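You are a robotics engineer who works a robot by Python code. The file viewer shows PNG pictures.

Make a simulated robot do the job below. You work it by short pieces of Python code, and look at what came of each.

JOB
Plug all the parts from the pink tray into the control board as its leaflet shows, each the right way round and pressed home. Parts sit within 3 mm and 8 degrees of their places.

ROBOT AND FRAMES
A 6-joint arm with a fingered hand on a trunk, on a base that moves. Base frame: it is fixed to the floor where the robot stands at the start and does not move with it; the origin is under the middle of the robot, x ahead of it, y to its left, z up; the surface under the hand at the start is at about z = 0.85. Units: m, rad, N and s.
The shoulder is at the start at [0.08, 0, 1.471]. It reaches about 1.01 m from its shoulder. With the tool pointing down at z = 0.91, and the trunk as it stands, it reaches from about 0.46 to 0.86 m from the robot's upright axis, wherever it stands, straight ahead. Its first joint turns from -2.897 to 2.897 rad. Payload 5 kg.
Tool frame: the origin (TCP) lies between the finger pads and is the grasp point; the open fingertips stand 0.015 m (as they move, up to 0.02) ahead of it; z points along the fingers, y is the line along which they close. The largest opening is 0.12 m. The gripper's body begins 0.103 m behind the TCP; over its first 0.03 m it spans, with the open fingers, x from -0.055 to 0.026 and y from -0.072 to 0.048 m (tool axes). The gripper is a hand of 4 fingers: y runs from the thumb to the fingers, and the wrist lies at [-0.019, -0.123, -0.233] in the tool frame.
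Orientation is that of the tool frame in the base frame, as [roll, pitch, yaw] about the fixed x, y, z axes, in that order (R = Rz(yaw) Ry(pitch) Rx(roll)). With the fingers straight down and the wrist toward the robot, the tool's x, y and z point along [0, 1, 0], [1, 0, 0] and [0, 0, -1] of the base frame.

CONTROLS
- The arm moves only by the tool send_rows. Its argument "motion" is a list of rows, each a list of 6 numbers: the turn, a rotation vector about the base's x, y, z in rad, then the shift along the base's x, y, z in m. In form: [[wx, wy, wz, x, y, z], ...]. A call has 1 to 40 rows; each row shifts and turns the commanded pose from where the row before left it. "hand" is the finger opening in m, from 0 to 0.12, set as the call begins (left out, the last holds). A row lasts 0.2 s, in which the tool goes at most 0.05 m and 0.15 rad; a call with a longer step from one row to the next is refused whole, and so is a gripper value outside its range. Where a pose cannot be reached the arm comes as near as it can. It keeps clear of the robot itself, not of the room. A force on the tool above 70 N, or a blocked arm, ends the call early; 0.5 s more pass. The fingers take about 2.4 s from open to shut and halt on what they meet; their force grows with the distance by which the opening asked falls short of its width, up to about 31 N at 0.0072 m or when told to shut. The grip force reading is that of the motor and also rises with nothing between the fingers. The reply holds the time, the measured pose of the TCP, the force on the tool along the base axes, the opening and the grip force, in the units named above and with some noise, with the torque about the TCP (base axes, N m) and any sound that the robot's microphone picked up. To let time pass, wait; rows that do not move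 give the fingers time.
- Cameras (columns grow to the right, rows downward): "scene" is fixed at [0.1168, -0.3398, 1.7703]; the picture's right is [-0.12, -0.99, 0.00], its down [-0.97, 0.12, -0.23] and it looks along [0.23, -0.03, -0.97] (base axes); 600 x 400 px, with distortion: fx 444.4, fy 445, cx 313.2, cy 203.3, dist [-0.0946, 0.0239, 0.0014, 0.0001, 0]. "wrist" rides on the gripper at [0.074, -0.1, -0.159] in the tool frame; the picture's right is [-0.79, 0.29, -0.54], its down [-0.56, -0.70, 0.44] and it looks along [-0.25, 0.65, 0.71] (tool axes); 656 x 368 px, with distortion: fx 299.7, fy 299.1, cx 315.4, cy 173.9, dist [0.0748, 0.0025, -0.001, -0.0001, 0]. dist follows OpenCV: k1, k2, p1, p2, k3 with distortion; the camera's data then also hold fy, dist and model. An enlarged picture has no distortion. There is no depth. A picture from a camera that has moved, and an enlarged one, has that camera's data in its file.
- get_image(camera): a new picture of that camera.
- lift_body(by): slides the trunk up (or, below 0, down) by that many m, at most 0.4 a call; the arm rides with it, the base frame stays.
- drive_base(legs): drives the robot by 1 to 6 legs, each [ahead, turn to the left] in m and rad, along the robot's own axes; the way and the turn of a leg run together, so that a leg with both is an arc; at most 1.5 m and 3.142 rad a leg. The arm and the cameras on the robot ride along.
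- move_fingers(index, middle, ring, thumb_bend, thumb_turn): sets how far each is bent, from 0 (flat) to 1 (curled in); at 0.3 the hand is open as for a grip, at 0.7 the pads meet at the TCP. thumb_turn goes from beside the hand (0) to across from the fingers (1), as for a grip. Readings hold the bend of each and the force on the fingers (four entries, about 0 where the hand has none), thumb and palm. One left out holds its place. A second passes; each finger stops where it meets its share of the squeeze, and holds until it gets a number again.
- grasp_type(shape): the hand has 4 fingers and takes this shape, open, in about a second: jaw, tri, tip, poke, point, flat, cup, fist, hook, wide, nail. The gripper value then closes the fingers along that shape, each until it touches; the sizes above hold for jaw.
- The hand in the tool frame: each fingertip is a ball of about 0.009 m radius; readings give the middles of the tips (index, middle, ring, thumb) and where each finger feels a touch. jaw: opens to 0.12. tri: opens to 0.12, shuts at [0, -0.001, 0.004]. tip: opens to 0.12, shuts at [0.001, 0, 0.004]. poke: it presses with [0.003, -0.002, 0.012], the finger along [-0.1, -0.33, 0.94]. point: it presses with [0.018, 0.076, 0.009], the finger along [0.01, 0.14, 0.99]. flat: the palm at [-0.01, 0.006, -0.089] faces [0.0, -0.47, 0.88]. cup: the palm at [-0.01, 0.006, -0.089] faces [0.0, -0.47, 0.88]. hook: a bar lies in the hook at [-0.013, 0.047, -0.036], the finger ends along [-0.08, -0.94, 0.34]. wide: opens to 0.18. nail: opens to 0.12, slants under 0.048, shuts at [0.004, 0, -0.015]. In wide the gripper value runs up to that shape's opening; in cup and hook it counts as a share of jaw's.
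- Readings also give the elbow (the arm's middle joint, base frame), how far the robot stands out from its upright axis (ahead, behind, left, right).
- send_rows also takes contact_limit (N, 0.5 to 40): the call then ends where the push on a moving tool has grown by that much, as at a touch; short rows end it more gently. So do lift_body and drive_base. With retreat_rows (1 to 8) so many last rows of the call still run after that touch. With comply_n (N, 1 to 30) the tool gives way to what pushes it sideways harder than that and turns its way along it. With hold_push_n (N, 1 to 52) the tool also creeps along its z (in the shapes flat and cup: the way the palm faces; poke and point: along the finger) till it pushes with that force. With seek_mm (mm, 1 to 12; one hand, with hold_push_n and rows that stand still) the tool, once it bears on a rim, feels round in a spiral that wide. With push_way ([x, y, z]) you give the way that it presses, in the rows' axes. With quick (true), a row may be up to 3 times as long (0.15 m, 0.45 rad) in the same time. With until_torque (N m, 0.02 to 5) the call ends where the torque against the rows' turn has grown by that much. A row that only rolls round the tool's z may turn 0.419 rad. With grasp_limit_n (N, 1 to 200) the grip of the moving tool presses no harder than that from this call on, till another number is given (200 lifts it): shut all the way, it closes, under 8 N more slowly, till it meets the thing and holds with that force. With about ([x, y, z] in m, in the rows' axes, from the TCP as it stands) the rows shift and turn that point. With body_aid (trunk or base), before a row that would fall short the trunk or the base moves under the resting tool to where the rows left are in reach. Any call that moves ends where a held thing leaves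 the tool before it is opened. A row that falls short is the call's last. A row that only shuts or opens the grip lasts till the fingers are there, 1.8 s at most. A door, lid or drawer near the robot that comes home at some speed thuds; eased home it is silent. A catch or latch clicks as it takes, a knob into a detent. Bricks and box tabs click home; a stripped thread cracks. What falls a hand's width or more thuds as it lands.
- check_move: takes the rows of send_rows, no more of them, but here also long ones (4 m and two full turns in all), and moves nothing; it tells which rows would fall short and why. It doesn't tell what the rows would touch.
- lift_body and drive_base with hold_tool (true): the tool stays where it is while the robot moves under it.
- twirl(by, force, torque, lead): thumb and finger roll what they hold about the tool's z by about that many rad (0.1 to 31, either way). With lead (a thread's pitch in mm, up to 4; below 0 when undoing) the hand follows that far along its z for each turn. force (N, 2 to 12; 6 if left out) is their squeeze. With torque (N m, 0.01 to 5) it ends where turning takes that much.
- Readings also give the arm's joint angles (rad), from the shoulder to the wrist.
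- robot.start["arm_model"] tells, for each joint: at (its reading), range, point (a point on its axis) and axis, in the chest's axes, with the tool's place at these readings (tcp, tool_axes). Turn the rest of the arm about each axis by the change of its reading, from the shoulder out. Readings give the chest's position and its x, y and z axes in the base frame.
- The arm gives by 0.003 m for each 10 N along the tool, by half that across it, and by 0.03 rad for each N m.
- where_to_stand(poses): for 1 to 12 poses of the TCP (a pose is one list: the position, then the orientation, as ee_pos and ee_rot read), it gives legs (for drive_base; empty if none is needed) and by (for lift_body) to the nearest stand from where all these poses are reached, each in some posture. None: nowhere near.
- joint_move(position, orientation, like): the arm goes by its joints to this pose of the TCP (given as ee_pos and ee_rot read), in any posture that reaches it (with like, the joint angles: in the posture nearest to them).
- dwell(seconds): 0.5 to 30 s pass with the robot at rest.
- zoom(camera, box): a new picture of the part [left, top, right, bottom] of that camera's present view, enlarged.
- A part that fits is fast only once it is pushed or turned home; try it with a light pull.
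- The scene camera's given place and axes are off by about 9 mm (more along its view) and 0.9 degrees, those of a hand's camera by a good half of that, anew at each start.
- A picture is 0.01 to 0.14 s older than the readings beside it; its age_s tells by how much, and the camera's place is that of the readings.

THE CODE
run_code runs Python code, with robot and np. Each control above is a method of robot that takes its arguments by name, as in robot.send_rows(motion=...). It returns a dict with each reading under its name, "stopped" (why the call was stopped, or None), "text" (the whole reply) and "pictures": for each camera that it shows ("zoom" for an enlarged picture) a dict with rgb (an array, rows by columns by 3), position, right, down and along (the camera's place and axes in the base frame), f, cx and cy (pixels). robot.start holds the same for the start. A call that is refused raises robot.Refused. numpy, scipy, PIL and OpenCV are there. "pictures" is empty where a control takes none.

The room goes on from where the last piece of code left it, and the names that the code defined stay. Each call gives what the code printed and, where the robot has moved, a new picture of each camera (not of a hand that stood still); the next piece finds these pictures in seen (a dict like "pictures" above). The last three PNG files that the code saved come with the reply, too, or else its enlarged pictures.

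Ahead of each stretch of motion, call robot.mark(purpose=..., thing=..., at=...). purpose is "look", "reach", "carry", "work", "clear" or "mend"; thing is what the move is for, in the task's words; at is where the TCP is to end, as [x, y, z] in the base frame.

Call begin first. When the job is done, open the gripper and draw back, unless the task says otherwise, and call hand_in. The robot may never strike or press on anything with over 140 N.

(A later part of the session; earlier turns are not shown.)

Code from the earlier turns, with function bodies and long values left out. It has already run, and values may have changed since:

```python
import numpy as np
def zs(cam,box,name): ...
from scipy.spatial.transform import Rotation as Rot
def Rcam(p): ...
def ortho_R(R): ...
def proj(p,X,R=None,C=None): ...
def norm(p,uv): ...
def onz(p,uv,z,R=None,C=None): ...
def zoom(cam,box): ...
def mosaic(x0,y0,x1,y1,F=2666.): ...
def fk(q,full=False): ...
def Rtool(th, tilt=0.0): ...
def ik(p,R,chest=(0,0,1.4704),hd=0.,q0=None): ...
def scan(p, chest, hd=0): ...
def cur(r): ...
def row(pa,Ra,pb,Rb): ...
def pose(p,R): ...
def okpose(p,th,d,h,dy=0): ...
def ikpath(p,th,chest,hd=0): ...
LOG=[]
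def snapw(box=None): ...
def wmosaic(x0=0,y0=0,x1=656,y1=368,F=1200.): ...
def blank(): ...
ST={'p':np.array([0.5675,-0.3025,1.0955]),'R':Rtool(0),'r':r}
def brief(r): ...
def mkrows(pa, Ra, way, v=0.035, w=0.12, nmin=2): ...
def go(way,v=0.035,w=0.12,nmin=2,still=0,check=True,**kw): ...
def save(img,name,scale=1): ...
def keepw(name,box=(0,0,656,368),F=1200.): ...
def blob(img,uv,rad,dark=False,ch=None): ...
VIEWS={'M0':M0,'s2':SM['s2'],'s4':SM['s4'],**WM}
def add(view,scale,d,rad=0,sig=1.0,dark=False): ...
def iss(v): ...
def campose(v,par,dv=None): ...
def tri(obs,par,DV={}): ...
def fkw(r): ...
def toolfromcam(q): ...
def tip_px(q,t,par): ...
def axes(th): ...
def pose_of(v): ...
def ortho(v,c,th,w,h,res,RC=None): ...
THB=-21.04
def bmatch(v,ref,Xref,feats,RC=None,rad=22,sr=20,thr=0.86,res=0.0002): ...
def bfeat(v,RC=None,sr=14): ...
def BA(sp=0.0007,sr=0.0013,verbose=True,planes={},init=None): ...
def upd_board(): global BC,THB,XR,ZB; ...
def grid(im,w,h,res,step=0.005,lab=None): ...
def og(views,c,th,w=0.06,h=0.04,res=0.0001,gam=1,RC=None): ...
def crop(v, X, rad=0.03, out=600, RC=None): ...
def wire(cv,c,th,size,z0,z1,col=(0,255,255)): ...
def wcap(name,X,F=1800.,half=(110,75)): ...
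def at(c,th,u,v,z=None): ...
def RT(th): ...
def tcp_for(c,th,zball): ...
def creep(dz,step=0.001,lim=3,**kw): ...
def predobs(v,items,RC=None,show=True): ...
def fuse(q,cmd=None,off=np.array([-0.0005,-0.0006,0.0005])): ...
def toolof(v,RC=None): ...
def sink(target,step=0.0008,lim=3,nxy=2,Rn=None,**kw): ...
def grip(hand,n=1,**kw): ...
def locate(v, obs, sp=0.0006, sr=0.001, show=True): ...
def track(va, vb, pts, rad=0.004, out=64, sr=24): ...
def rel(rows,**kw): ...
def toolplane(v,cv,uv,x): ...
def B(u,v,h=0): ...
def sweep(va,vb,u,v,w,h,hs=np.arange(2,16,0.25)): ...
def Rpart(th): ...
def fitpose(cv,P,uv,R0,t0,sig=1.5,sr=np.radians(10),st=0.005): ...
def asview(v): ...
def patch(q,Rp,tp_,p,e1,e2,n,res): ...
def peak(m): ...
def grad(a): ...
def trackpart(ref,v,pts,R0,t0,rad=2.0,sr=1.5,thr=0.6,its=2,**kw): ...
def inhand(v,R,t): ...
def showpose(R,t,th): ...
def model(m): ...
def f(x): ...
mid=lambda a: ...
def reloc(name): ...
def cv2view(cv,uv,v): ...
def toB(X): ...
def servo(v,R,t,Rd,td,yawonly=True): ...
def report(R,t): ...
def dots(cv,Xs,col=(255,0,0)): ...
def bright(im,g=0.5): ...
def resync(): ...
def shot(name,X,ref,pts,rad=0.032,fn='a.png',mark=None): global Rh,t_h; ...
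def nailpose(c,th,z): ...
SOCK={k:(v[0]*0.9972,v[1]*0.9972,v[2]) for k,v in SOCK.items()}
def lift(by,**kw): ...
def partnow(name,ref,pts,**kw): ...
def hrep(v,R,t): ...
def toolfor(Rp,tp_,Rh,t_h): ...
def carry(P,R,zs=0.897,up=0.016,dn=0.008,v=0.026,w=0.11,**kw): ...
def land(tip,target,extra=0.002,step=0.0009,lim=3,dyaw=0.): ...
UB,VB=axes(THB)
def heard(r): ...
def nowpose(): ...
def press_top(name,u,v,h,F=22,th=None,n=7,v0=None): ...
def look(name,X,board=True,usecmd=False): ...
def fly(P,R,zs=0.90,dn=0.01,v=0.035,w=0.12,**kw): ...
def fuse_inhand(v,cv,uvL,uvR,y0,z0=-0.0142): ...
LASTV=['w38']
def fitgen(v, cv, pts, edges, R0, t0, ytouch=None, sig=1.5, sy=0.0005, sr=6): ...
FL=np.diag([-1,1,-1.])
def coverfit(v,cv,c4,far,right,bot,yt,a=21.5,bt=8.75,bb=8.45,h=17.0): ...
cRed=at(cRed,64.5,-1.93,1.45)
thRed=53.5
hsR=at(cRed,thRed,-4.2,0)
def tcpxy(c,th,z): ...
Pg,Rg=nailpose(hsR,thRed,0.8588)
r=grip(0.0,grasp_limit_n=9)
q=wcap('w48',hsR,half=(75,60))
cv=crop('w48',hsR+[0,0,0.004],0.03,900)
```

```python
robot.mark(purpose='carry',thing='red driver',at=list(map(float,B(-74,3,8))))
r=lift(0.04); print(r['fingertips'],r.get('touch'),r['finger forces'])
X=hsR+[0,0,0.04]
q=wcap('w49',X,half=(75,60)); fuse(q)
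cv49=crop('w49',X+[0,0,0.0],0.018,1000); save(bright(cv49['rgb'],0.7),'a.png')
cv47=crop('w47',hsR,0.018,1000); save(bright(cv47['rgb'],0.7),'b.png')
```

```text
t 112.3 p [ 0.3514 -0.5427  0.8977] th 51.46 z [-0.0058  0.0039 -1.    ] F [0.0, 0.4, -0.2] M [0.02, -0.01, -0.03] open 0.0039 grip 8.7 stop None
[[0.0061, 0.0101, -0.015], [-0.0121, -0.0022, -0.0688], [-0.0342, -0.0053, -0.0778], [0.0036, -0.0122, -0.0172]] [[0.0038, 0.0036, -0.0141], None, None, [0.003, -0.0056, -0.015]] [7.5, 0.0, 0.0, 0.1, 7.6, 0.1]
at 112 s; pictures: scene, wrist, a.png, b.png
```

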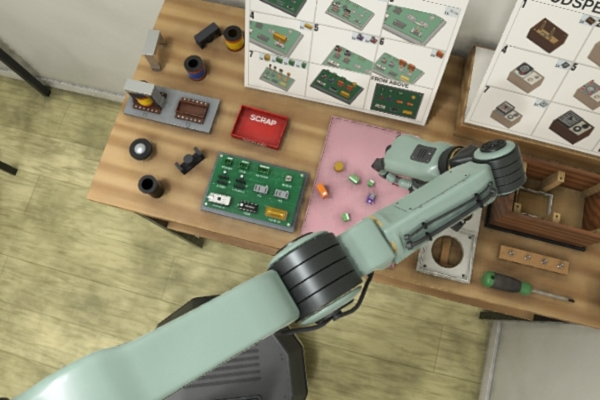

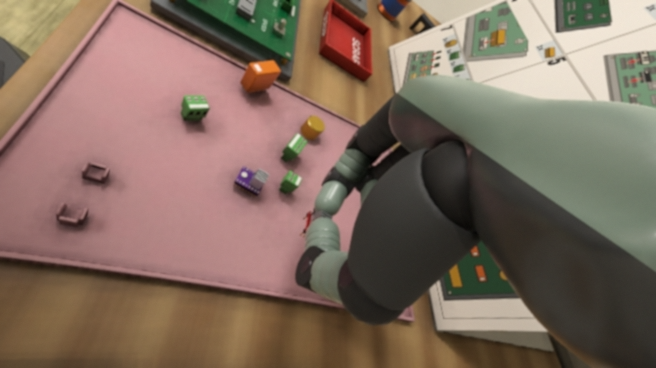

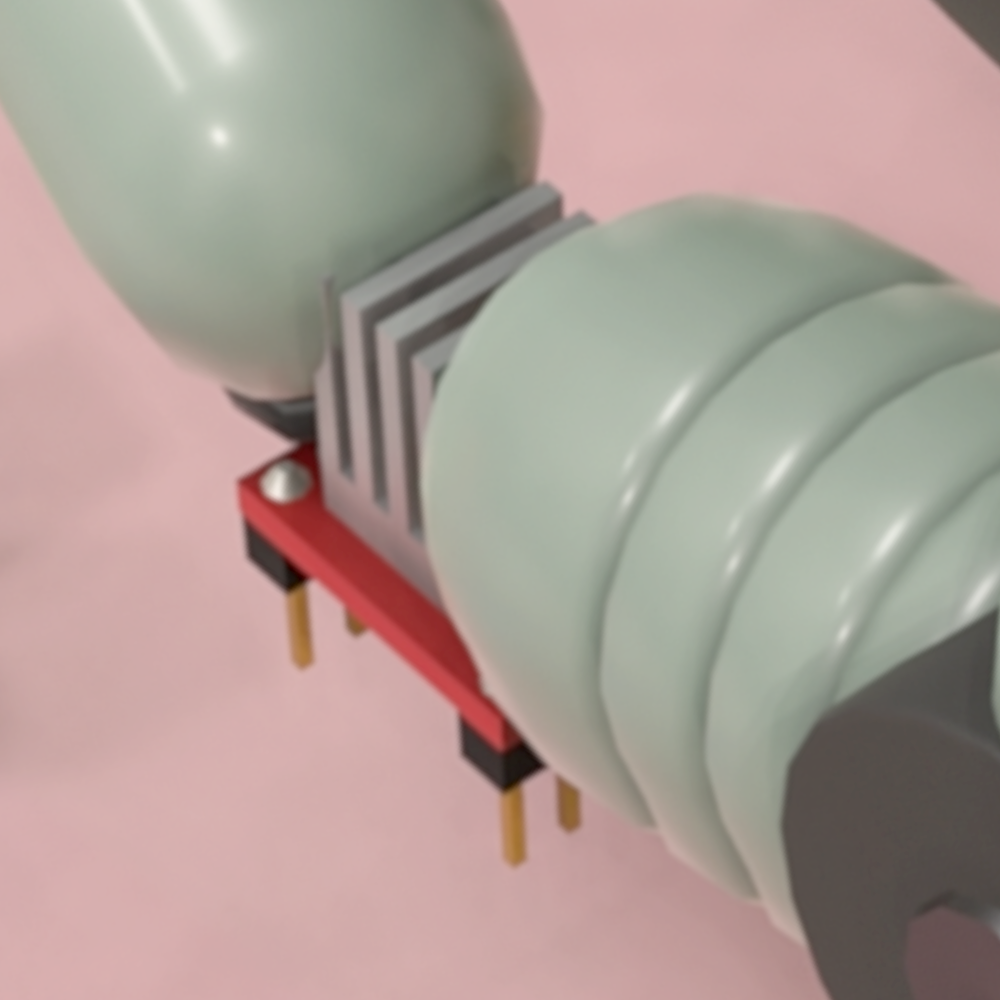

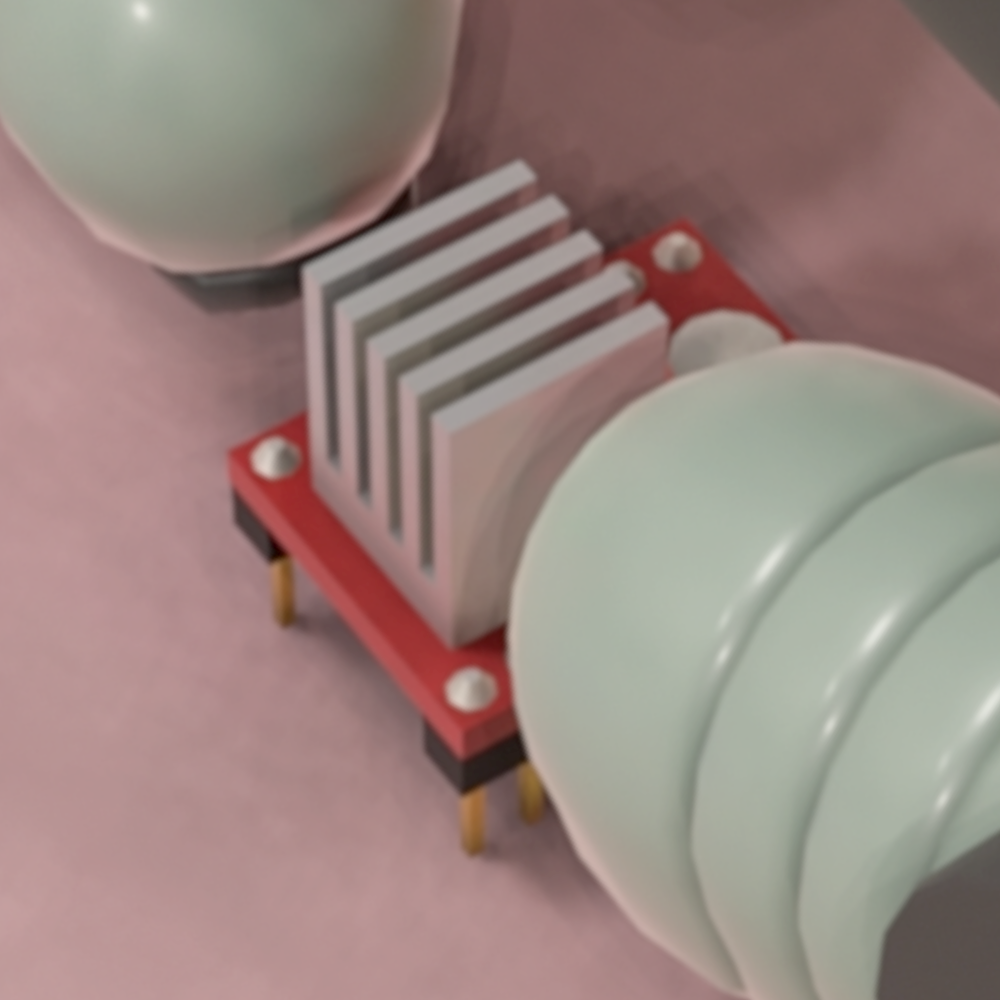

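```python
base47=[((-8.89,6.35,.3),(275,457)),((-8.89,-6.35,.3),(471,688)),((8.89,6.35,.3),(677,252)),((-10.2,7.6,0),(228,453)),((-10.2,-7.6,0),(464,729)),((10.2,7.6,0),(686,218)),
((-8.89,6.35,-9),(285,624)),((-8.89,-6.35,-9),(474,851)),((-6.35,-6.35,-9),(533,821))]
R47,t47=fitgen('w47',cv47,base47,[],FL,np.array([0,0,-0.005]),sig=2)
P,Rt=toolof('w47'); Rw=Rt@R47; tw=P+Rt@t47; print(tw,np.degrees(Rot.from_matrix(Rw).as_euler('xyz')))
def back(cv,uv,Rw,tw,ax,val):
    d=cv['along']+(uv[0]-cv['cx'])/cv['f']*cv['right']+(uv[1]-cv['cy'])/cv['f']*cv['down']
    o=Rw.T@(cv['position']-tw)*1e3; d=Rw.T@d; s=(val-o[ax])/d[ax]; return (o+s*d).round(2)
print('base',back(cv47,(454,650),Rw,tw,2,0),back(cv47,(313,487),Rw,tw,2,0))
u0=back(cv47,(454,650),Rw,tw,2,0)[0]
for uv in [(302,265),(450,433),(334,304),(366,342),(399,380),(334,474),(364,508)]: print(uv,back(cv47,uv,Rw,tw,0,u0))
h0=back(cv47,(450,433),Rw,tw,0,u0)[2]
for uv in [(522,160),(668,322),(555,196),(587,231)]: print(uv,back(cv47,uv,Rw,tw,2,h0))
```

```text
res [-0.6  0.1  1.3 -1.   0.9 -0.3 -1.9  1.9 -0.7  1.4  0.9  2.1 -1.4 -0.6  0.7 -1.   0.4 -2. ] -0.7 
 inhand t [ 1.09 -1.28 -7.78] rot [-1.36  0.3   2.19] sd [0.36 0.34 0.2 ] [0.23 0.37 0.55]
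[ 0.3485 -0.5432  0.8655] [ -1.3132   0.7026 -36.2489]
base [-8.42 -4.44  0.  ] [-8.37  4.6   0.  ]
(302, 265) [-8.42  4.6  11.59]
(450, 433) [-8.42 -4.39 11.35]
(334, 304) [-8.42  2.63 11.4 ]
(366, 342) [-8.42  0.67 11.26]
(399, 380) [-8.42 -1.33 11.18]
(334, 474) [-8.42  3.05  2.21]
(364, 508) [-8.42  1.14  2.21]
(522, 160) [ 0.69  4.65 11.35]
(668, 322) [ 0.44 -4.42 11.35]
(555, 196) [ 0.65  2.58 11.35]
(587, 231) [ 0.61  0.6  11.35]
at 112 s; pictures: none, as the robot has not moved
```

```python
DRV=dict(dot=(-8.89,6.35,.3),cA=(-10.2,7.6,0),cB=(-10.2,-7.6,0),pA=(-8.89,6.35,-9),pB=(-8.89,-6.35,-9),pC=(-6.35,-6.35,-9),f2l=(-8.42,2.6,11.35),f2r=(0.62,2.6,11.35),f3l=(-8.42,0.63,11.3),f3r=(0.62,0.6,11.35),f4l=(-8.42,-1.35,11.25),hb=(-8.4,4.6,0),s1=(-8.42,3.05,2.2),s2=(-8.42,1.14,2.2))
o49=dict(dot=(286,480),cA=(238,482),cB=(503,722),pA=(303,665),pB=(515,863),pC=(570,828),f2l=(341,295),f2r=(545,181),f3l=(376,325),f3r=(582,212),f4l=(411,358),hb=(325,510),s1=(346,481),s2=(381,514))
Rh,t_h=fitgen('w49',cv49,[(DRV[k],uv) for k,uv in o49.items()],[],FL,np.array([0,0,-0.005]),sig=2,sr=12,ytouch=((-4,0,8),-0.0002))
print((Rh@np.array([-4,0,8])*1e-3+t_h)*1e3)
Rh2,t_h2=fitgen('w49',cv49,[(DRV[k],uv) for k,uv in o49.items()],[],FL,np.array([0,0,-0.005]),sig=2,sr=12)
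P,R=toolfor(Rpart(THB),B(*SOCK['red'][:2],8+9+3),Rh,t_h); print(P,np.degrees(Rot.from_matrix(R).as_euler('xyz')),R[:,2])
print(og.__name__); save(np.vstack([og(['s46','w2','w3'],B(-51,3.14,8),THB,0.07,0.05,0.00015)]),'a.png')
```

```text
res [-0.5  0.8 -1.4  1.9 -2.6 -1.8 -0.6  0.2  0.2 -1.8  0.7 -1.3 -0.5  0.4  1.9  1.  -0.4  0.6  1.4 -0.3 -0.1 -0.4  0.4 -1.4  1.   2.1 -0.1 -0.1] -3.3 
 inhand t [ 1.66 -2.48 -7.72] rot [-7.59  2.14  6.13] sd [0.25 0.21 0.3 ] [0.2  0.35 0.5 ]
[  5.3917  -1.8309 -15.8186]
res [-0.7  0.6 -1.6  1.6 -2.5 -1.  -0.6  0.1  0.4 -1.2  1.  -0.7 -0.6  0.3  2.3  0.5 -0.5  0.6  1.9 -0.6 -0.1 -0.2  0.4 -1.5  0.9  2.1 -0.1 -0. ] -0.8 
 inhand t [ 1.9  -2.9  -8.32] rot [-7.45  2.02  6.06] sd [0.24 0.21 0.3 ] [0.19 0.33 0.47]
[ 0.4068 -0.185   0.8856] [172.3087   1.7201  62.5053] [ 0.105  -0.0882 -0.9906]
og
at 112 s; pictures: a.png
```

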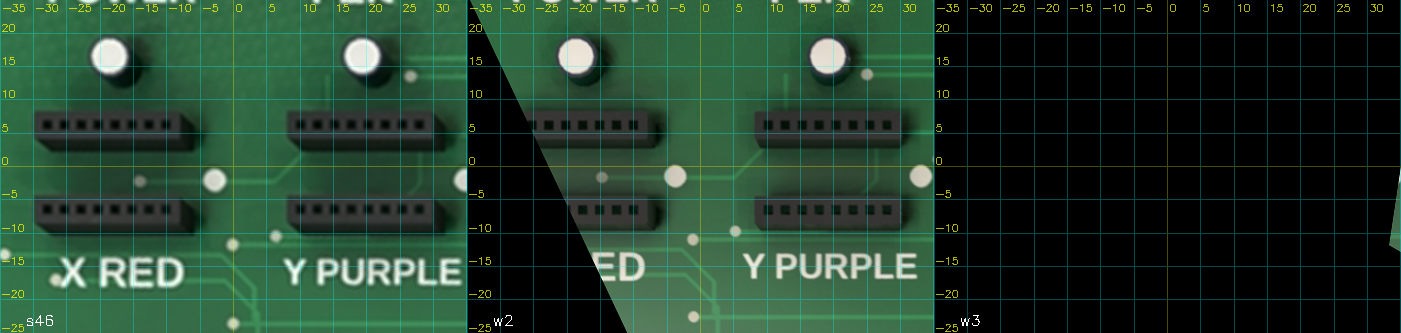

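```python
SC=1.013
def drvfit(v,cv,o,y=-0.0006):
    return fitgen(v,cv,[(np.array(DRV[k])*SC,uv) for k,uv in o.items()],[],FL,np.array([0.001,0,-0.005]),sig=2,sr=12,ytouch=((-4,0,8),y))
Rh,t_h=drvfit('w49',cv49,o49)
Rp=Rpart(THB)@Rot.from_euler('x',-1.0,degrees=True).as_matrix()
P,R=toolfor(Rp,B(*SOCK['red'][:2],8+9+3.5),Rh,t_h); print(P,R[:,2])
robot.mark(purpose='carry',thing='red driver',at=list(map(float,P-[0,0,0.004])))
r=carry(P,R,zs=0.906)
X=B(*SOCK['red'][:2],12)
look('w50',X)
cv50=crop('w50',X,0.022,1000); im=cv50['rgb']=bright(cv50['rgb'],0.6)
dots(cv50,[B(SOCK['red'][0]+a,SOCK['red'][1]+b,8) for a in np.arange(-8.89,9,2.54) for b in (-6.35,6.35)])
Pt,Rt=toolof('w50'); Rw,tw=Rt@Rh,Pt+Rt@t_h; report(Rw,tw)
dots(cv50,[tw+Rw@np.array(p)*SC*1e-3 for p in DRV.values()],(0,255,255))
save(cv50['rgb'],'a.png'); print(r['fingertips'],r['touch'])
```

```text
res [-0.6  0.6 -1.6  1.7 -2.6 -1.1 -0.6  0.1  0.3 -1.3  0.9 -0.8 -0.6  0.3  2.2  0.6 -0.5  0.6  1.8 -0.6 -0.1 -0.3  0.4 -1.5  0.9  2.1 -0.1 -0. ] -0.5 
 inhand t [ 0.95 -1.48 -6.24] rot [-7.47  2.04  6.07] sd [0.23 0.21 0.3 ] [0.16 0.28 0.4 ]
[ 0.4059 -0.1838  0.8873] [ 0.0878 -0.0795 -0.993 ]
t 116.3 p [ 0.4055 -0.1847  0.8876] th -27.08 z [ 0.0911 -0.0771 -0.9928] F [-0.6, -0.1, 0.0] M [-0.01, 0.0, 0.0] open 0.0038 grip 9.0 stop None
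w50f n 15 rms 0.43 d [-0.3  0.2 -1.  -0.1  1.1  0.7] tool [ 0.4046 -0.1834  0.8882]
  board uvh [-69.86   1.72  21.36] rot [-0.95  0.11  0.07]
[[0.0061, 0.0101, -0.015], [-0.0121, -0.0022, -0.0688], [-0.0342, -0.0047, -0.0779], [0.0036, -0.0122, -0.0172]] [[0.0035, 0.0043, -0.014], None, None, [0.0034, -0.0056, -0.0148]]
at 116 s; pictures: scene, wrist, a.png
```

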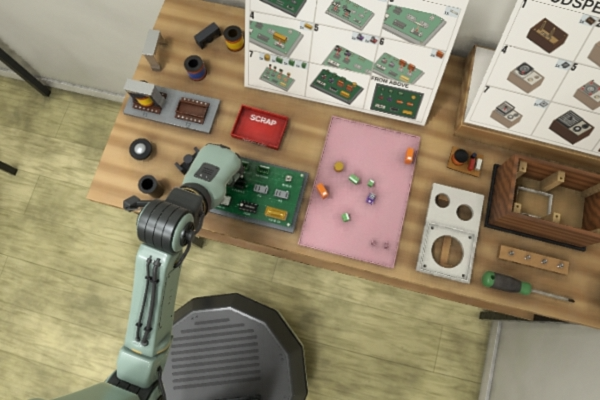

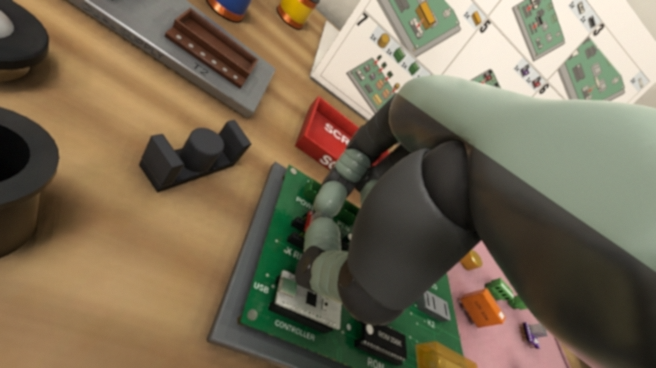

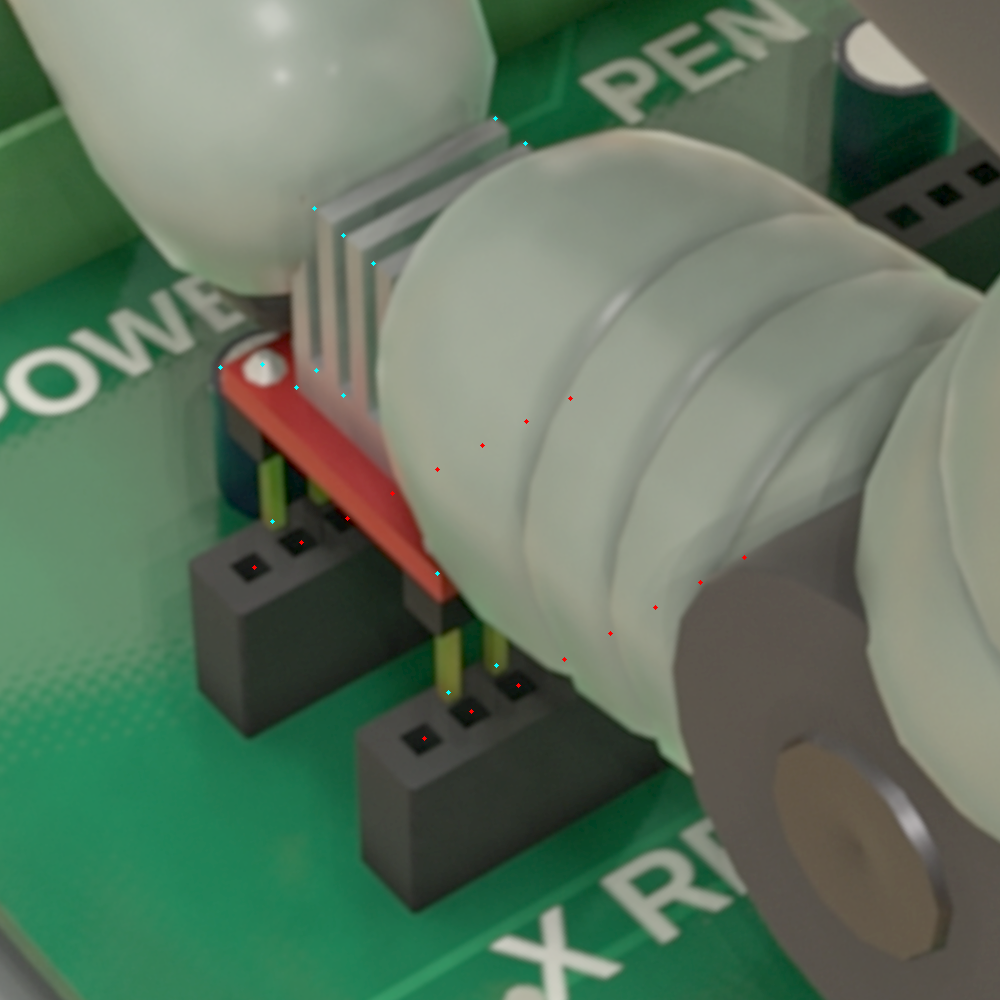

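```python
LASTV[0]='w50'
tip=tw+Rw@np.array([0,0,-0.0091])
tgt=B(SOCK['red'][0],SOCK['red'][1],9.0)
r=land(tip,tgt,extra=0.0063,lim=3)
look('w51',X)
cv=crop('w51',X,0.022,1000); cv['rgb']=bright(cv['rgb'],0.6)
dots(cv,[B(SOCK['red'][0]+a,SOCK['red'][1]+b,8) for a in np.arange(-8.89,9,2.54) for b in (-6.35,6.35)])
Pt,Rt=toolof('w51'); Rw,tw=Rt@Rh,Pt+Rt@t_h; report(Rw,tw)
dots(cv,[tw+Rw@np.array(p)*SC*1e-3 for p in DRV.values()],(0,255,255))
save(cv['rgb'],'a.png')
```

```text
t 119.1 p [ 0.4081 -0.1861  0.8795] th -27.08 z [ 0.0894 -0.0762 -0.9931] F [-0.1, -0.5, 0.5] M [0.01, 0.01, 0.03] open 0.0051 grip 8.6 stop stopped in row 11: the force on the tool changed by as much as was asked; the commanded pose now lies on the row's line, as far along as the tool got
tips [0.0061, 0.0101, -0.015] [0.0036, -0.0116, -0.0169] ff [7.9, 0.1, 0.0, 0.0, 8.8, 0.0] touch [[0.0043, 0.004, -0.014], None, None, [0.0036, -0.0044, -0.0153]] meanF None sound None
w51f n 15 rms 0.38 d [-0.6  0.2 -0.3 -0.3  0.6  1.3] tool [ 0.4073 -0.1843  0.8806]
  board uvh [-70.07   4.57  13.73] rot [-1.04  0.15  0.15]
at 119 s; pictures: scene, wrist, a.png
```

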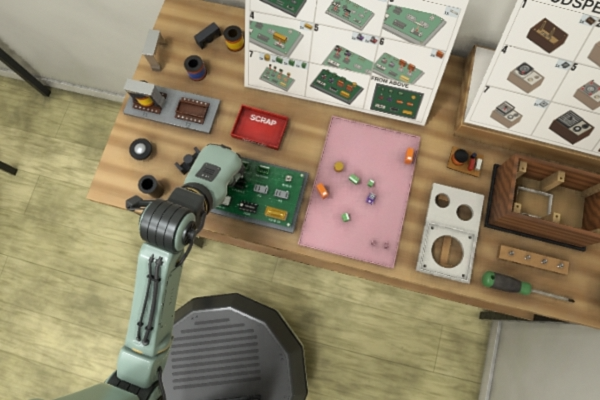

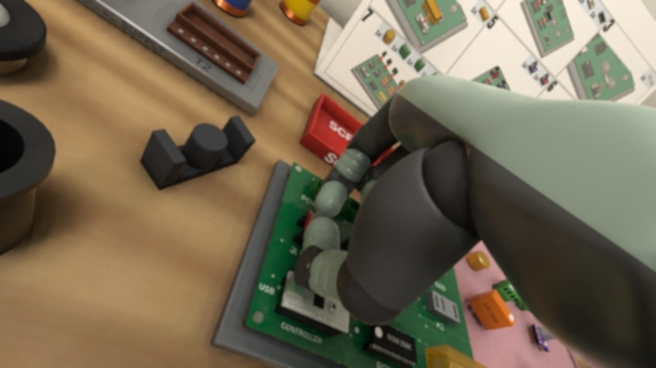

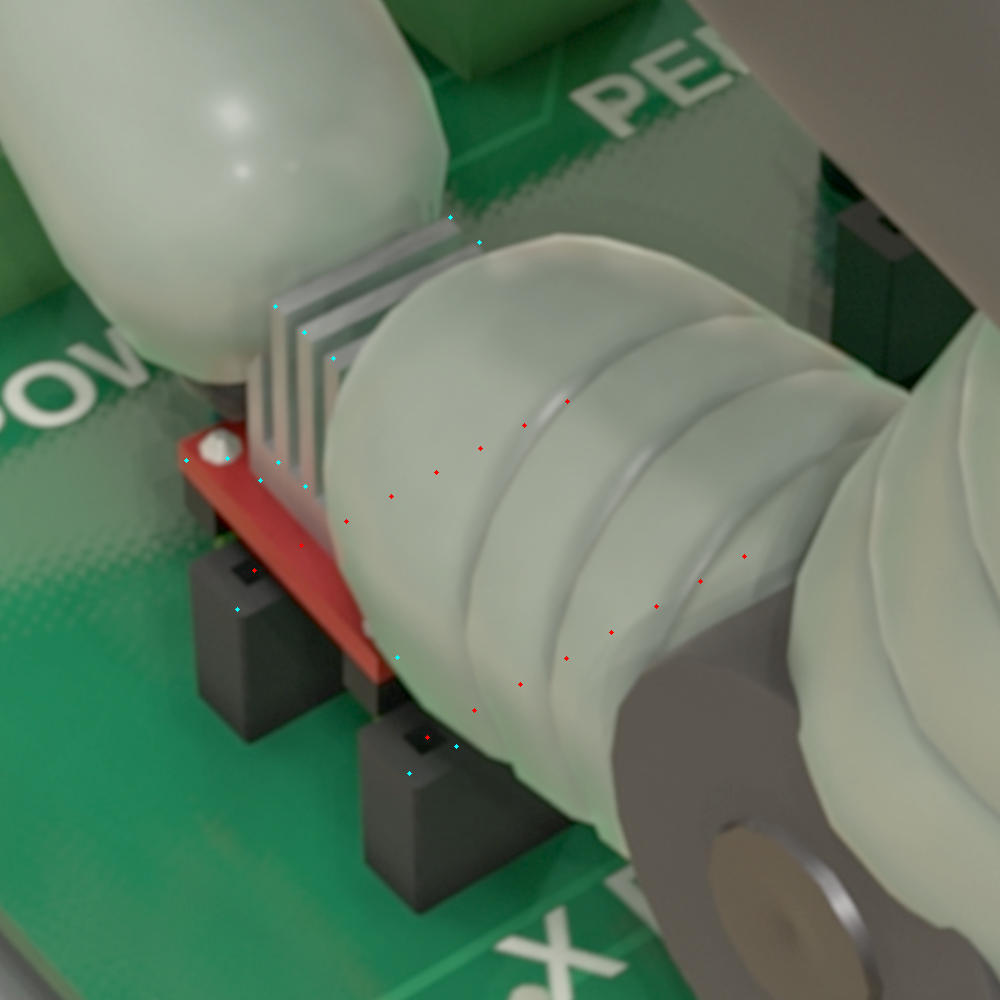

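```python
cv51=cv
o51=dict(dot=(220,446),cA=(178,441),cB=(378,668),f2l=(271,309),f2r=(453,218),f3l=(299,333),f4l=(327,358),hb=(251,468))
Rh1,t_h1=drvfit('w51',cv51,o51,y=-0.0001)
Pt,Rt=toolof('w51'); Rw,tw=Rt@Rh1,Pt+Rt@t_h1; report(Rw,tw); print('tip',toB(tw+Rw@[0,0,-0.0091]))
c2=crop('w51',B(-79,3,9),0.011,1000); save(bright(c2['rgb'],0.5),'a.png')
print(LOG[-1]['text'])
print(ST['p'],toolof('w50')[0],toolof('w51')[0], fkw(LOG[-2])[0],fkw(LOG[-1])[0])
```

```text
res [-0.3 -1.   0.2  1.5 -0.1 -3.8  0.6 -2.  -0.4  1.   0.   0.3 -0.3  2.3  0.2  0.1] -1.9 
 inhand t [ 1.3  -1.44 -6.53] rot [-4.51  1.8   3.68] sd [0.42 0.4  0.38] [0.32 0.57 0.78]
  board uvh [-70.42   4.61  14.02] rot [ 1.96 -0.11 -2.21]
tip [-70.3985   4.9245   4.9269]
clock: 119.1
ee_pos: [0.4081, -0.1861, 0.8795]
ee_rot: [3.027, 0.027, 1.095]
contact_force: [-0.1, -0.5, 0.5]
moment: [0.01, 0.01, 0.03]
opening: 0.0051
grip_force: 8.6
shape: nail
bend: [0.75, 1.0, 1.0, 0.49, 1.0]
finger forces: [7.9, 0.1, 0.0, 0.0, 8.8, 0.0]
fingertips: [[0.0061, 0.0101, -0.015], [-0.0121, -0.0022, -0.0688], [-0.0342, -0.0047, -0.0779], [0.0036, -0.0116, -0.0169]]
touch: [[0.0043, 0.004, -0.014], -, -, [0.0036, -0.0044, -0.0153]]
joint angles: [0.445, -0.117, 0.0, 2.255, -0.042, -1.381, 0.01]
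elbow: [-0.0059, 0.0043, 0.945]
joints allow a turn about the tool's z of: [1.222, -1.396]
trunk travel left (down, up): [-0.635, 0.205]
robot x, y, heading: [-0.0816, 0.0007, 0.001]
stands out: [0.547, 0.296, 0.338, 0.338]
chest position: [-0.0792, 0.0006, 1.356]
chest axes: [[1.0, 0.0, 0.0001], [0.0, 1.0, 0.0], [-0.0001, 0.0, 1.0]]
stopped in row 11: the force on the tool changed by as much as was asked; the commanded pose now lies on the row's line, as far along as the tool got
[ 0.4075 -0.1842  0.8784] [ 0.4046 -0.1834  0.8882] [ 0.4073 -0.1843  0.8806] [ 0.406  -0.1829  0.8875] [ 0.408  -0.1837  0.879 ]
at 119 s; pictures: a.png
```

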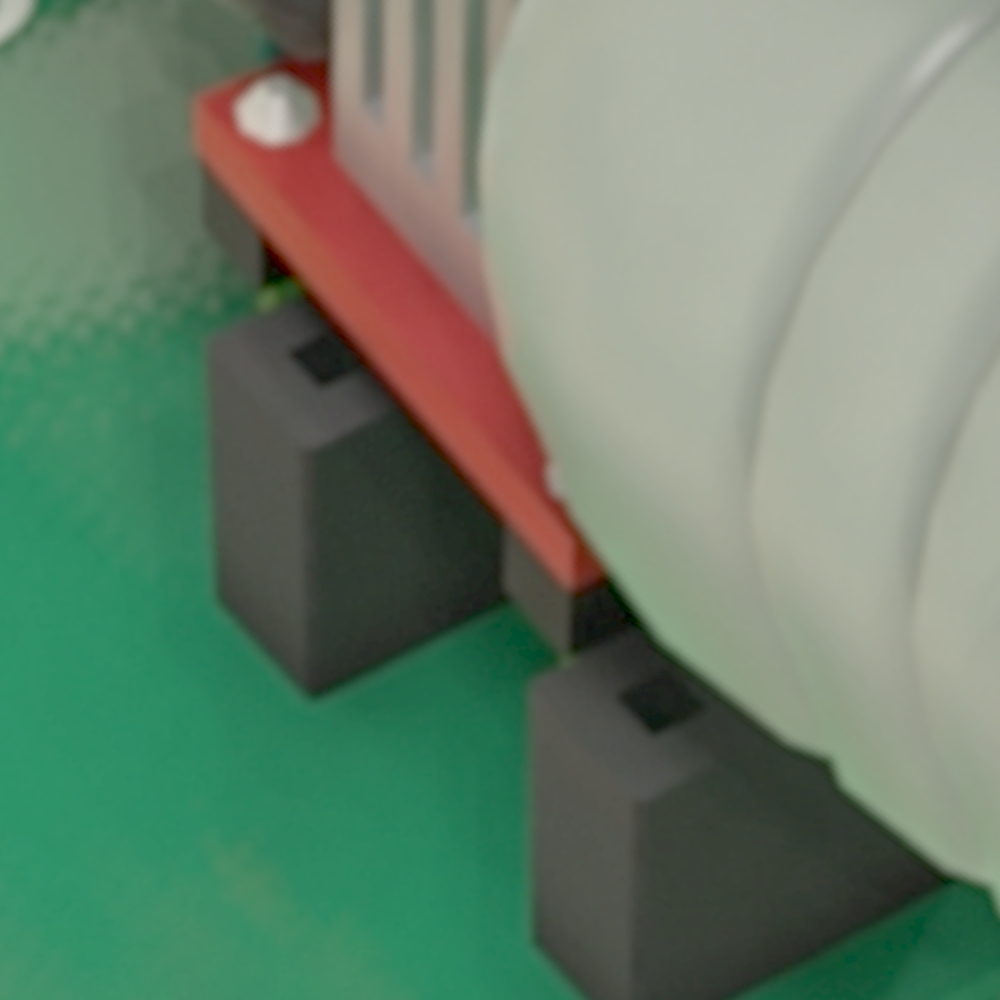

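```python
robot.mark(purpose='mend',thing='red driver',at=list(map(float,ST['p']-0.0022*VB+[0,0,0.0052])))
r=rel([[0,0,0,0,0,0.0027],[0,0,0,0,0,0.0027],[0,0,0,*(-0.001*VB)],[0,0,0,*(-0.001*VB)],[0]*6])
def drvlook(name,sock):
    global Rw,tw
    X=B(*SOCK[sock][:2],12); look(name,X)
    cv=crop(name,B(SOCK[sock][0]-6,SOCK[sock][1],13),0.016,1000); cv['rgb']=bright(cv['rgb'],0.55)
    dots(cv,[B(SOCK[sock][0]+a,SOCK[sock][1]+b,8) for a in np.arange(-8.89,9,2.54) for b in (-6.35,6.35)])
    Pt,Rt=toolof(name); Rw,tw=Rt@Rh,Pt+Rt@t_h; report(Rw,tw)
    dots(cv,[tw+Rw@np.array(p)*SC*1e-3 for p in DRV.values()],(0,255,255)); save(cv['rgb'],'a.png'); LASTV[0]=name
    print('cmd',ST['p'],'true-cmd (u,v,z)',Rpart(THB).T@(Pt-ST['p'])*1e3)
    return cv
cv52=drvlook('w52','red')
```

```text
t 120.2 p [ 0.4067 -0.1844  0.8842] th -27.53 z [ 0.09   -0.0787 -0.9928] F [2.2, -0.1, 0.0] M [0.0, -0.02, 0.04] open 0.0052 grip 8.9 stop None
tips [0.0061, 0.0101, -0.015] [0.0036, -0.0116, -0.0169] ff [8.6, 0.0, 0.1, 0.0, 6.6, 0.0] touch [[0.002, 0.0043, -0.012], None, None, [0.0042, -0.0049, -0.0172]] meanF None sound None
w52f n 15 rms 0.39 d [-0.2  0.3 -0.7 -0.3  0.6  1. ] tool [ 0.4062 -0.1842  0.8856]
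  board uvh [-69.74   3.48  18.74] rot [-0.96  0.16 -0.29]
cmd [ 0.4056 -0.1835  0.8838] true-cmd (u,v,z) [0.4824 0.7692 1.8161]
at 120 s; pictures: scene, wrist, a.png
```

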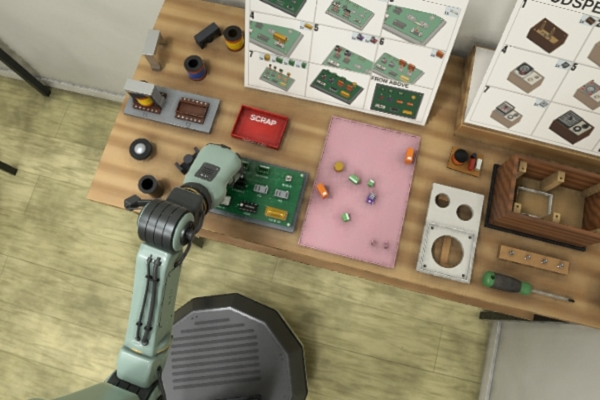

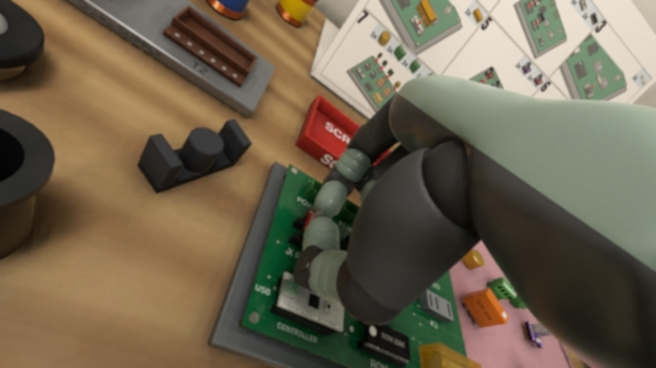

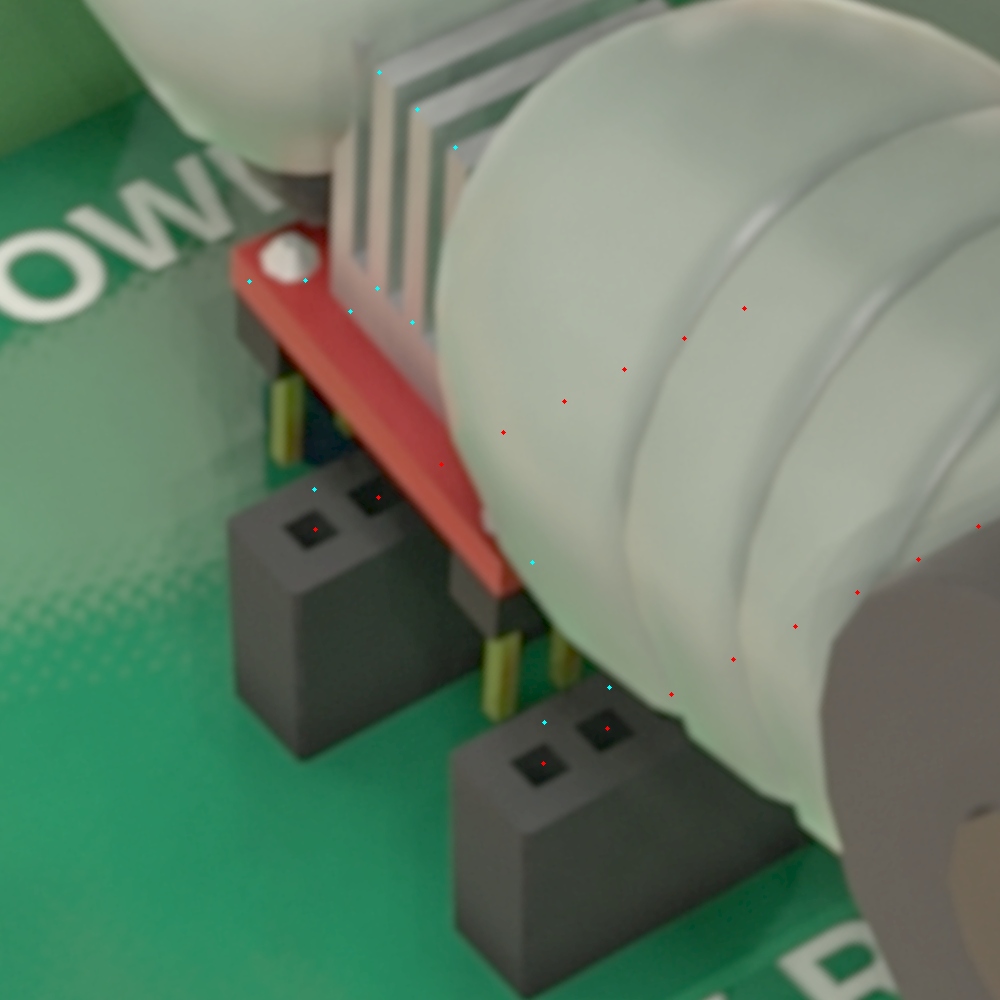

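```python
o52=dict(dot=(289,257),cA=(231,251),cB=(497,575),pA=(287,462),pB=(499,719),pC=(566,686),f2l=(373,73),f3l=(412,111),f4l=(449,149),hb=(332,292))
Rh1,t_h1=drvfit('w52',cv52,o52,y=-0.0001)
Pt,Rt=toolof('w52'); Rw,tw=Rt@Rh1,Pt+Rt@t_h1; report(Rw,tw)
for a in (-8.89,8.89):
    for b in (-6.35,6.35): print(a,b,toB(tw+Rw@np.array([a,b,-9])*SC*1e-3))
print(ST['r']['text'])
cv=crop('w52',B(-72,3,20),0.05,1000); save(bright(cv['rgb'],0.6),'a.png')
```

```text
res [ 0.2  0.5  0.7  2.1 -0.2 -2.8 -1.1 -1.4 -0.2 -0.3  0.3  0.2  1.2 -1.8 -0.5 -0.  -0.9  2.1  0.1  0.9] -3.2 
 inhand t [ 1.85 -1.99 -7.2 ] rot [-3.78  2.82  3.22] sd [0.26 0.21 0.25] [0.21 0.37 0.54]
  board uvh [-70.73   2.97  19.61] rot [ 2.82  0.89 -3.04]
-8.89 -6.35 [-80.1947  -2.5184  10.3403]
-8.89 6.35 [-79.5081  10.313   10.9678]
8.89 -6.35 [-62.2111  -3.4659  10.0369]
8.89 6.35 [-61.5245   9.3655  10.6644]
clock: 120.2
ee_pos: [0.4067, -0.1844, 0.8842]
ee_rot: [3.025, 0.028, 1.087]
contact_force: [2.2, -0.1, 0.0]
moment: [0.0, -0.02, 0.04]
opening: 0.0052
grip_force: 8.9
shape: nail
bend: [0.75, 1.0, 1.0, 0.49, 1.0]
finger forces: [8.6, 0.0, 0.1, 0.0, 6.6, 0.0]
fingertips: [[0.0061, 0.0101, -0.015], [-0.0121, -0.0022, -0.0688], [-0.0342, -0.0047, -0.0779], [0.0036, -0.0116, -0.0169]]
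touch: [[0.002, 0.0043, -0.012], -, -, [0.0042, -0.0049, -0.0172]]
joint angles: [0.443, -0.113, 0.0, 2.269, -0.047, -1.396, 0.019]
elbow: [-0.007, 0.0045, 0.946]
joints allow a turn about the tool's z of: [1.222, -1.396]
trunk travel left (down, up): [-0.635, 0.205]
robot x, y, heading: [-0.0816, 0.0007, 0.001]
stands out: [0.546, 0.296, 0.338, 0.338]
chest position: [-0.0787, 0.0005, 1.3561]
chest axes: [[1.0, 0.0, -0.0003], [0.0, 1.0, 0.0001], [0.0003, -0.0001, 1.0]]
at 120 s; pictures: a.png
```

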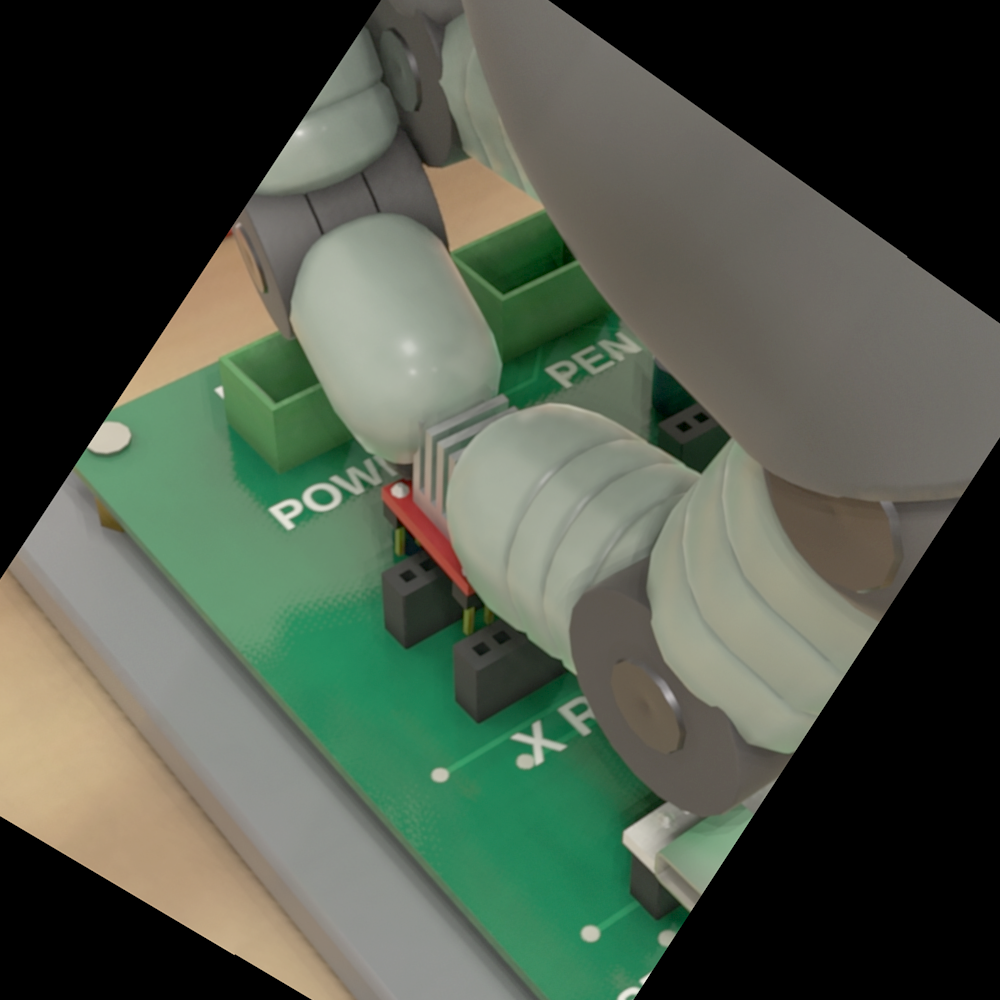

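```python
r=rel([[0,0,0,0,0,0.0012],[0,0,0,*(-0.0005*VB+[0,0,0.0008])],[0]*6])
cv53=drvlook('w53','red')
```

```text
t 120.9 p [ 0.4054 -0.1829  0.8872] th -27.59 z [ 0.0882 -0.0779 -0.9931] F [1.2, 0.1, 1.2] M [-0.01, -0.01, -0.03] open 0.0052 grip 9.0 stop None
tips [0.0061, 0.0101, -0.015] [0.0038, -0.0134, -0.0173] ff [6.8, 0.1, 0.1, 0.0, 6.9, 0.0] touch [[0.0041, 0.0034, -0.0146], None, None, [0.0041, -0.0051, -0.0159]] meanF None sound None
w53f n 16 rms 0.55 d [-0.2  0.2  0.2 -0.6  0.2  0.9] tool [ 0.4041 -0.1831  0.8874]
  board uvh [-69.98   1.2   20.6 ] rot [-1.03  0.15 -0.36]
cmd [ 0.4051 -0.1833  0.8858] true-cmd (u,v,z) [ 0.2474 -1.0216  1.6753]
at 121 s; pictures: scene, wrist, a.png
```

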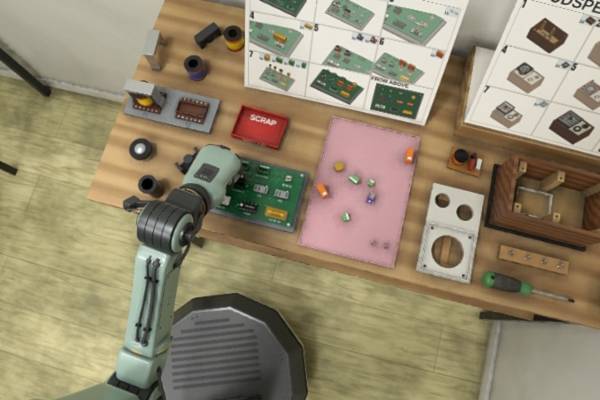

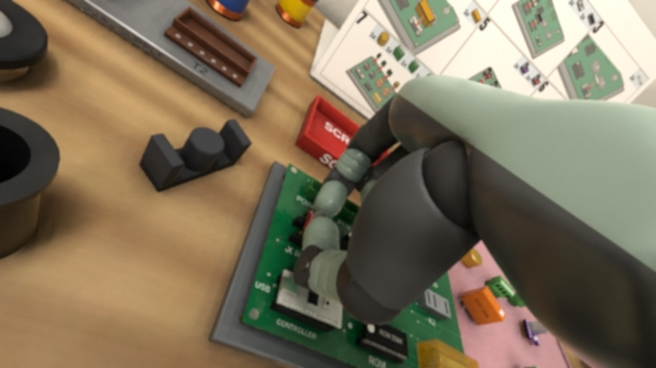

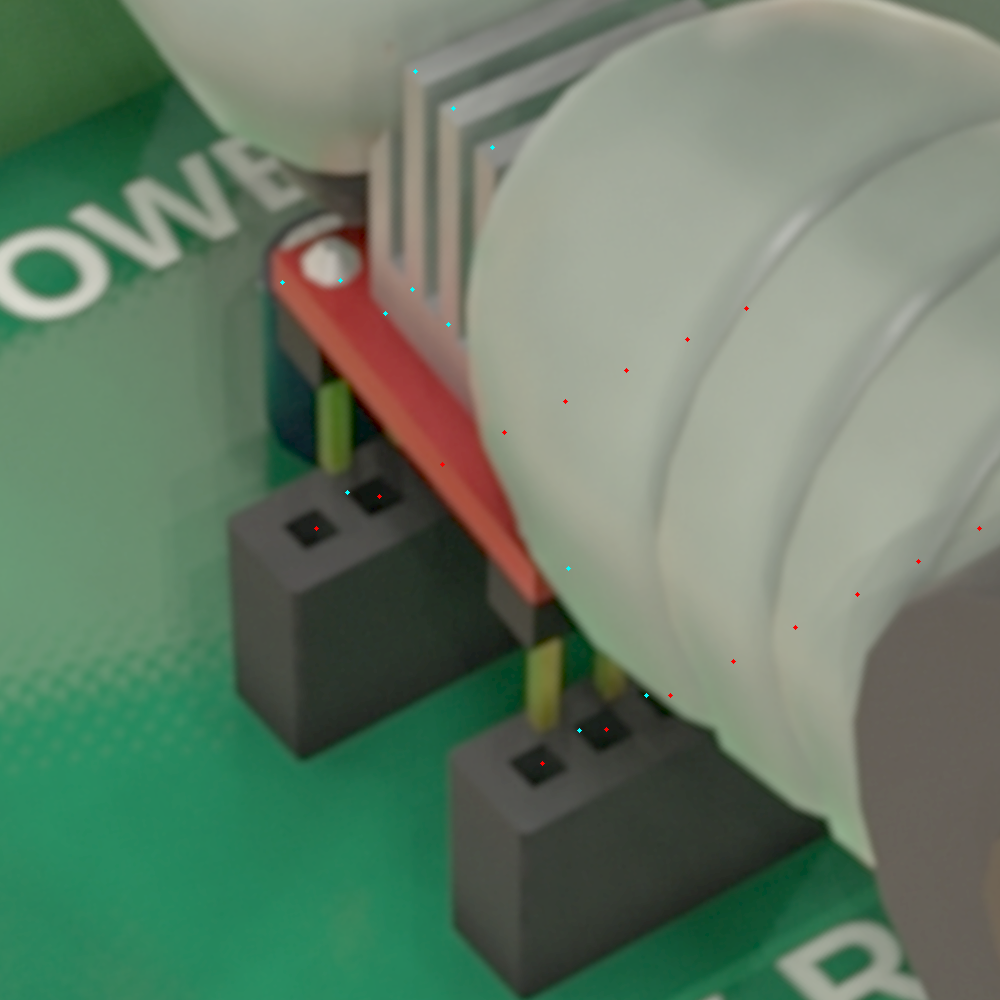

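```python
def drvfit2(v,cv,o,y):
    R_,t_=fitgen(v,cv,[(np.array(DRV[k]),uv) for k,uv in o.items()],[],FL,np.array([0.001,0,-0.006]),sig=2,sr=15)
    Pt,Rt=toolof(v); C=Rt.T@(cv['position']-Pt); h=R_@np.array([-0.004,0,0.008])+t_
    s=(y-C[1])/(h[1]-C[1]); print('scale',s); return R_,C+s*(t_-C),s
o53=dict(dot=(331,261),cA=(272,254),cB=(538,583),pA=(335,470),pB=(544,728),pC=(611,697),f2l=(405,69),f3l=(441,108),f4l=(477,149),hb=(372,296))
Rh1,t_h1,s=drvfit2('w53',cv53,o53,y=-0.0004)
Pt,Rt=toolof('w53'); Rw,tw=Rt@Rh1,Pt+Rt@t_h1; report(Rw,tw); print(t_h1)
for a in (-8.89,8.89):
    for b in (-6.35,6.35): print(a,b,toB(tw+Rw@np.array([a,b,-9])*s*1e-3))
for v_,cv_,o_,y_ in [('w49',cv49,o49,-0.0005),('w52',cv52,o52,0.0002)]:
    a,b,s_=drvfit2(v_,cv_,o_,y_); print(b)
    if v_=='w52':
        P2,R2=toolof(v_); report(R2@a,P2+R2@b); print([toB(P2+R2@(b+a@np.array([aa,bb,-9])*s_*1e-3)) for aa in (-8.89,8.89) for bb in (-6.35,6.35)])
```

```text
res [-0.5 -0.2  0.2  2.1 -2.3 -3.1 -1.1 -1.7  0.2  0.9  1.9  0.1  0.5 -1.2  0.1  0.3  0.   1.2  0.6  0.4] -1.1 
 inhand t [  3.06  -4.29 -10.41] rot [-4.83  1.43  2.34] sd [0.25 0.21 0.27] [0.22 0.39 0.58]
scale 1.0328803030255278
  board uvh [-69.75   1.81  19.92] rot [ 1.64 -0.4  -4.08]
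[ 0.0008 -0.0009 -0.0055]
-8.89 -6.35 [-79.2968  -3.8149  10.3868]
-8.89 6.35 [-78.3639   9.264   10.7659]
8.89 -6.35 [-60.9793  -5.1246  10.4948]
8.89 6.35 [-60.0464   7.9543  10.8739]
res [-0.7  0.6 -1.6  1.6 -2.5 -1.  -0.6  0.1  0.4 -1.2  1.  -0.7 -0.6  0.3  2.3  0.5 -0.5  0.6  1.9 -0.6 -0.1 -0.2  0.4 -1.5  0.9  2.1 -0.1 -0. ] -0.6 
 inhand t [ 1.9  -2.91 -8.33] rot [-7.44  2.02  6.06] sd [0.24 0.21 0.3 ] [0.19 0.33 0.47]
scale 1.017036844543455
[ 0.0007 -0.0011 -0.0057]
res [ 0.1  0.   0.5  1.6 -0.1 -2.  -1.1 -1.8 -0.   0.3  0.7  0.7  1.1 -2.  -0.5 -0.  -0.8  2.3  0.1  0.5] -1.0 
 inhand t [ 3.01 -3.81 -9.85] rot [-3.59  2.68  3.16] sd [0.26 0.22 0.24] [0.21 0.37 0.54]
scale 1.0360811808274093
[ 0.0005 -0.0001 -0.0044]
  board uvh [-69.11   4.99  17.12] rot [ 3.    0.74 -3.1 ]
[array([-78.774 ,  -0.5797,   7.5971]), array([-78.0576,  12.5413,   8.2806]), array([-60.3811,  -1.5701,   7.3327]), array([-59.6647,  11.5508,   8.0163])]
at 121 s; pictures: none, as the robot has not moved
```

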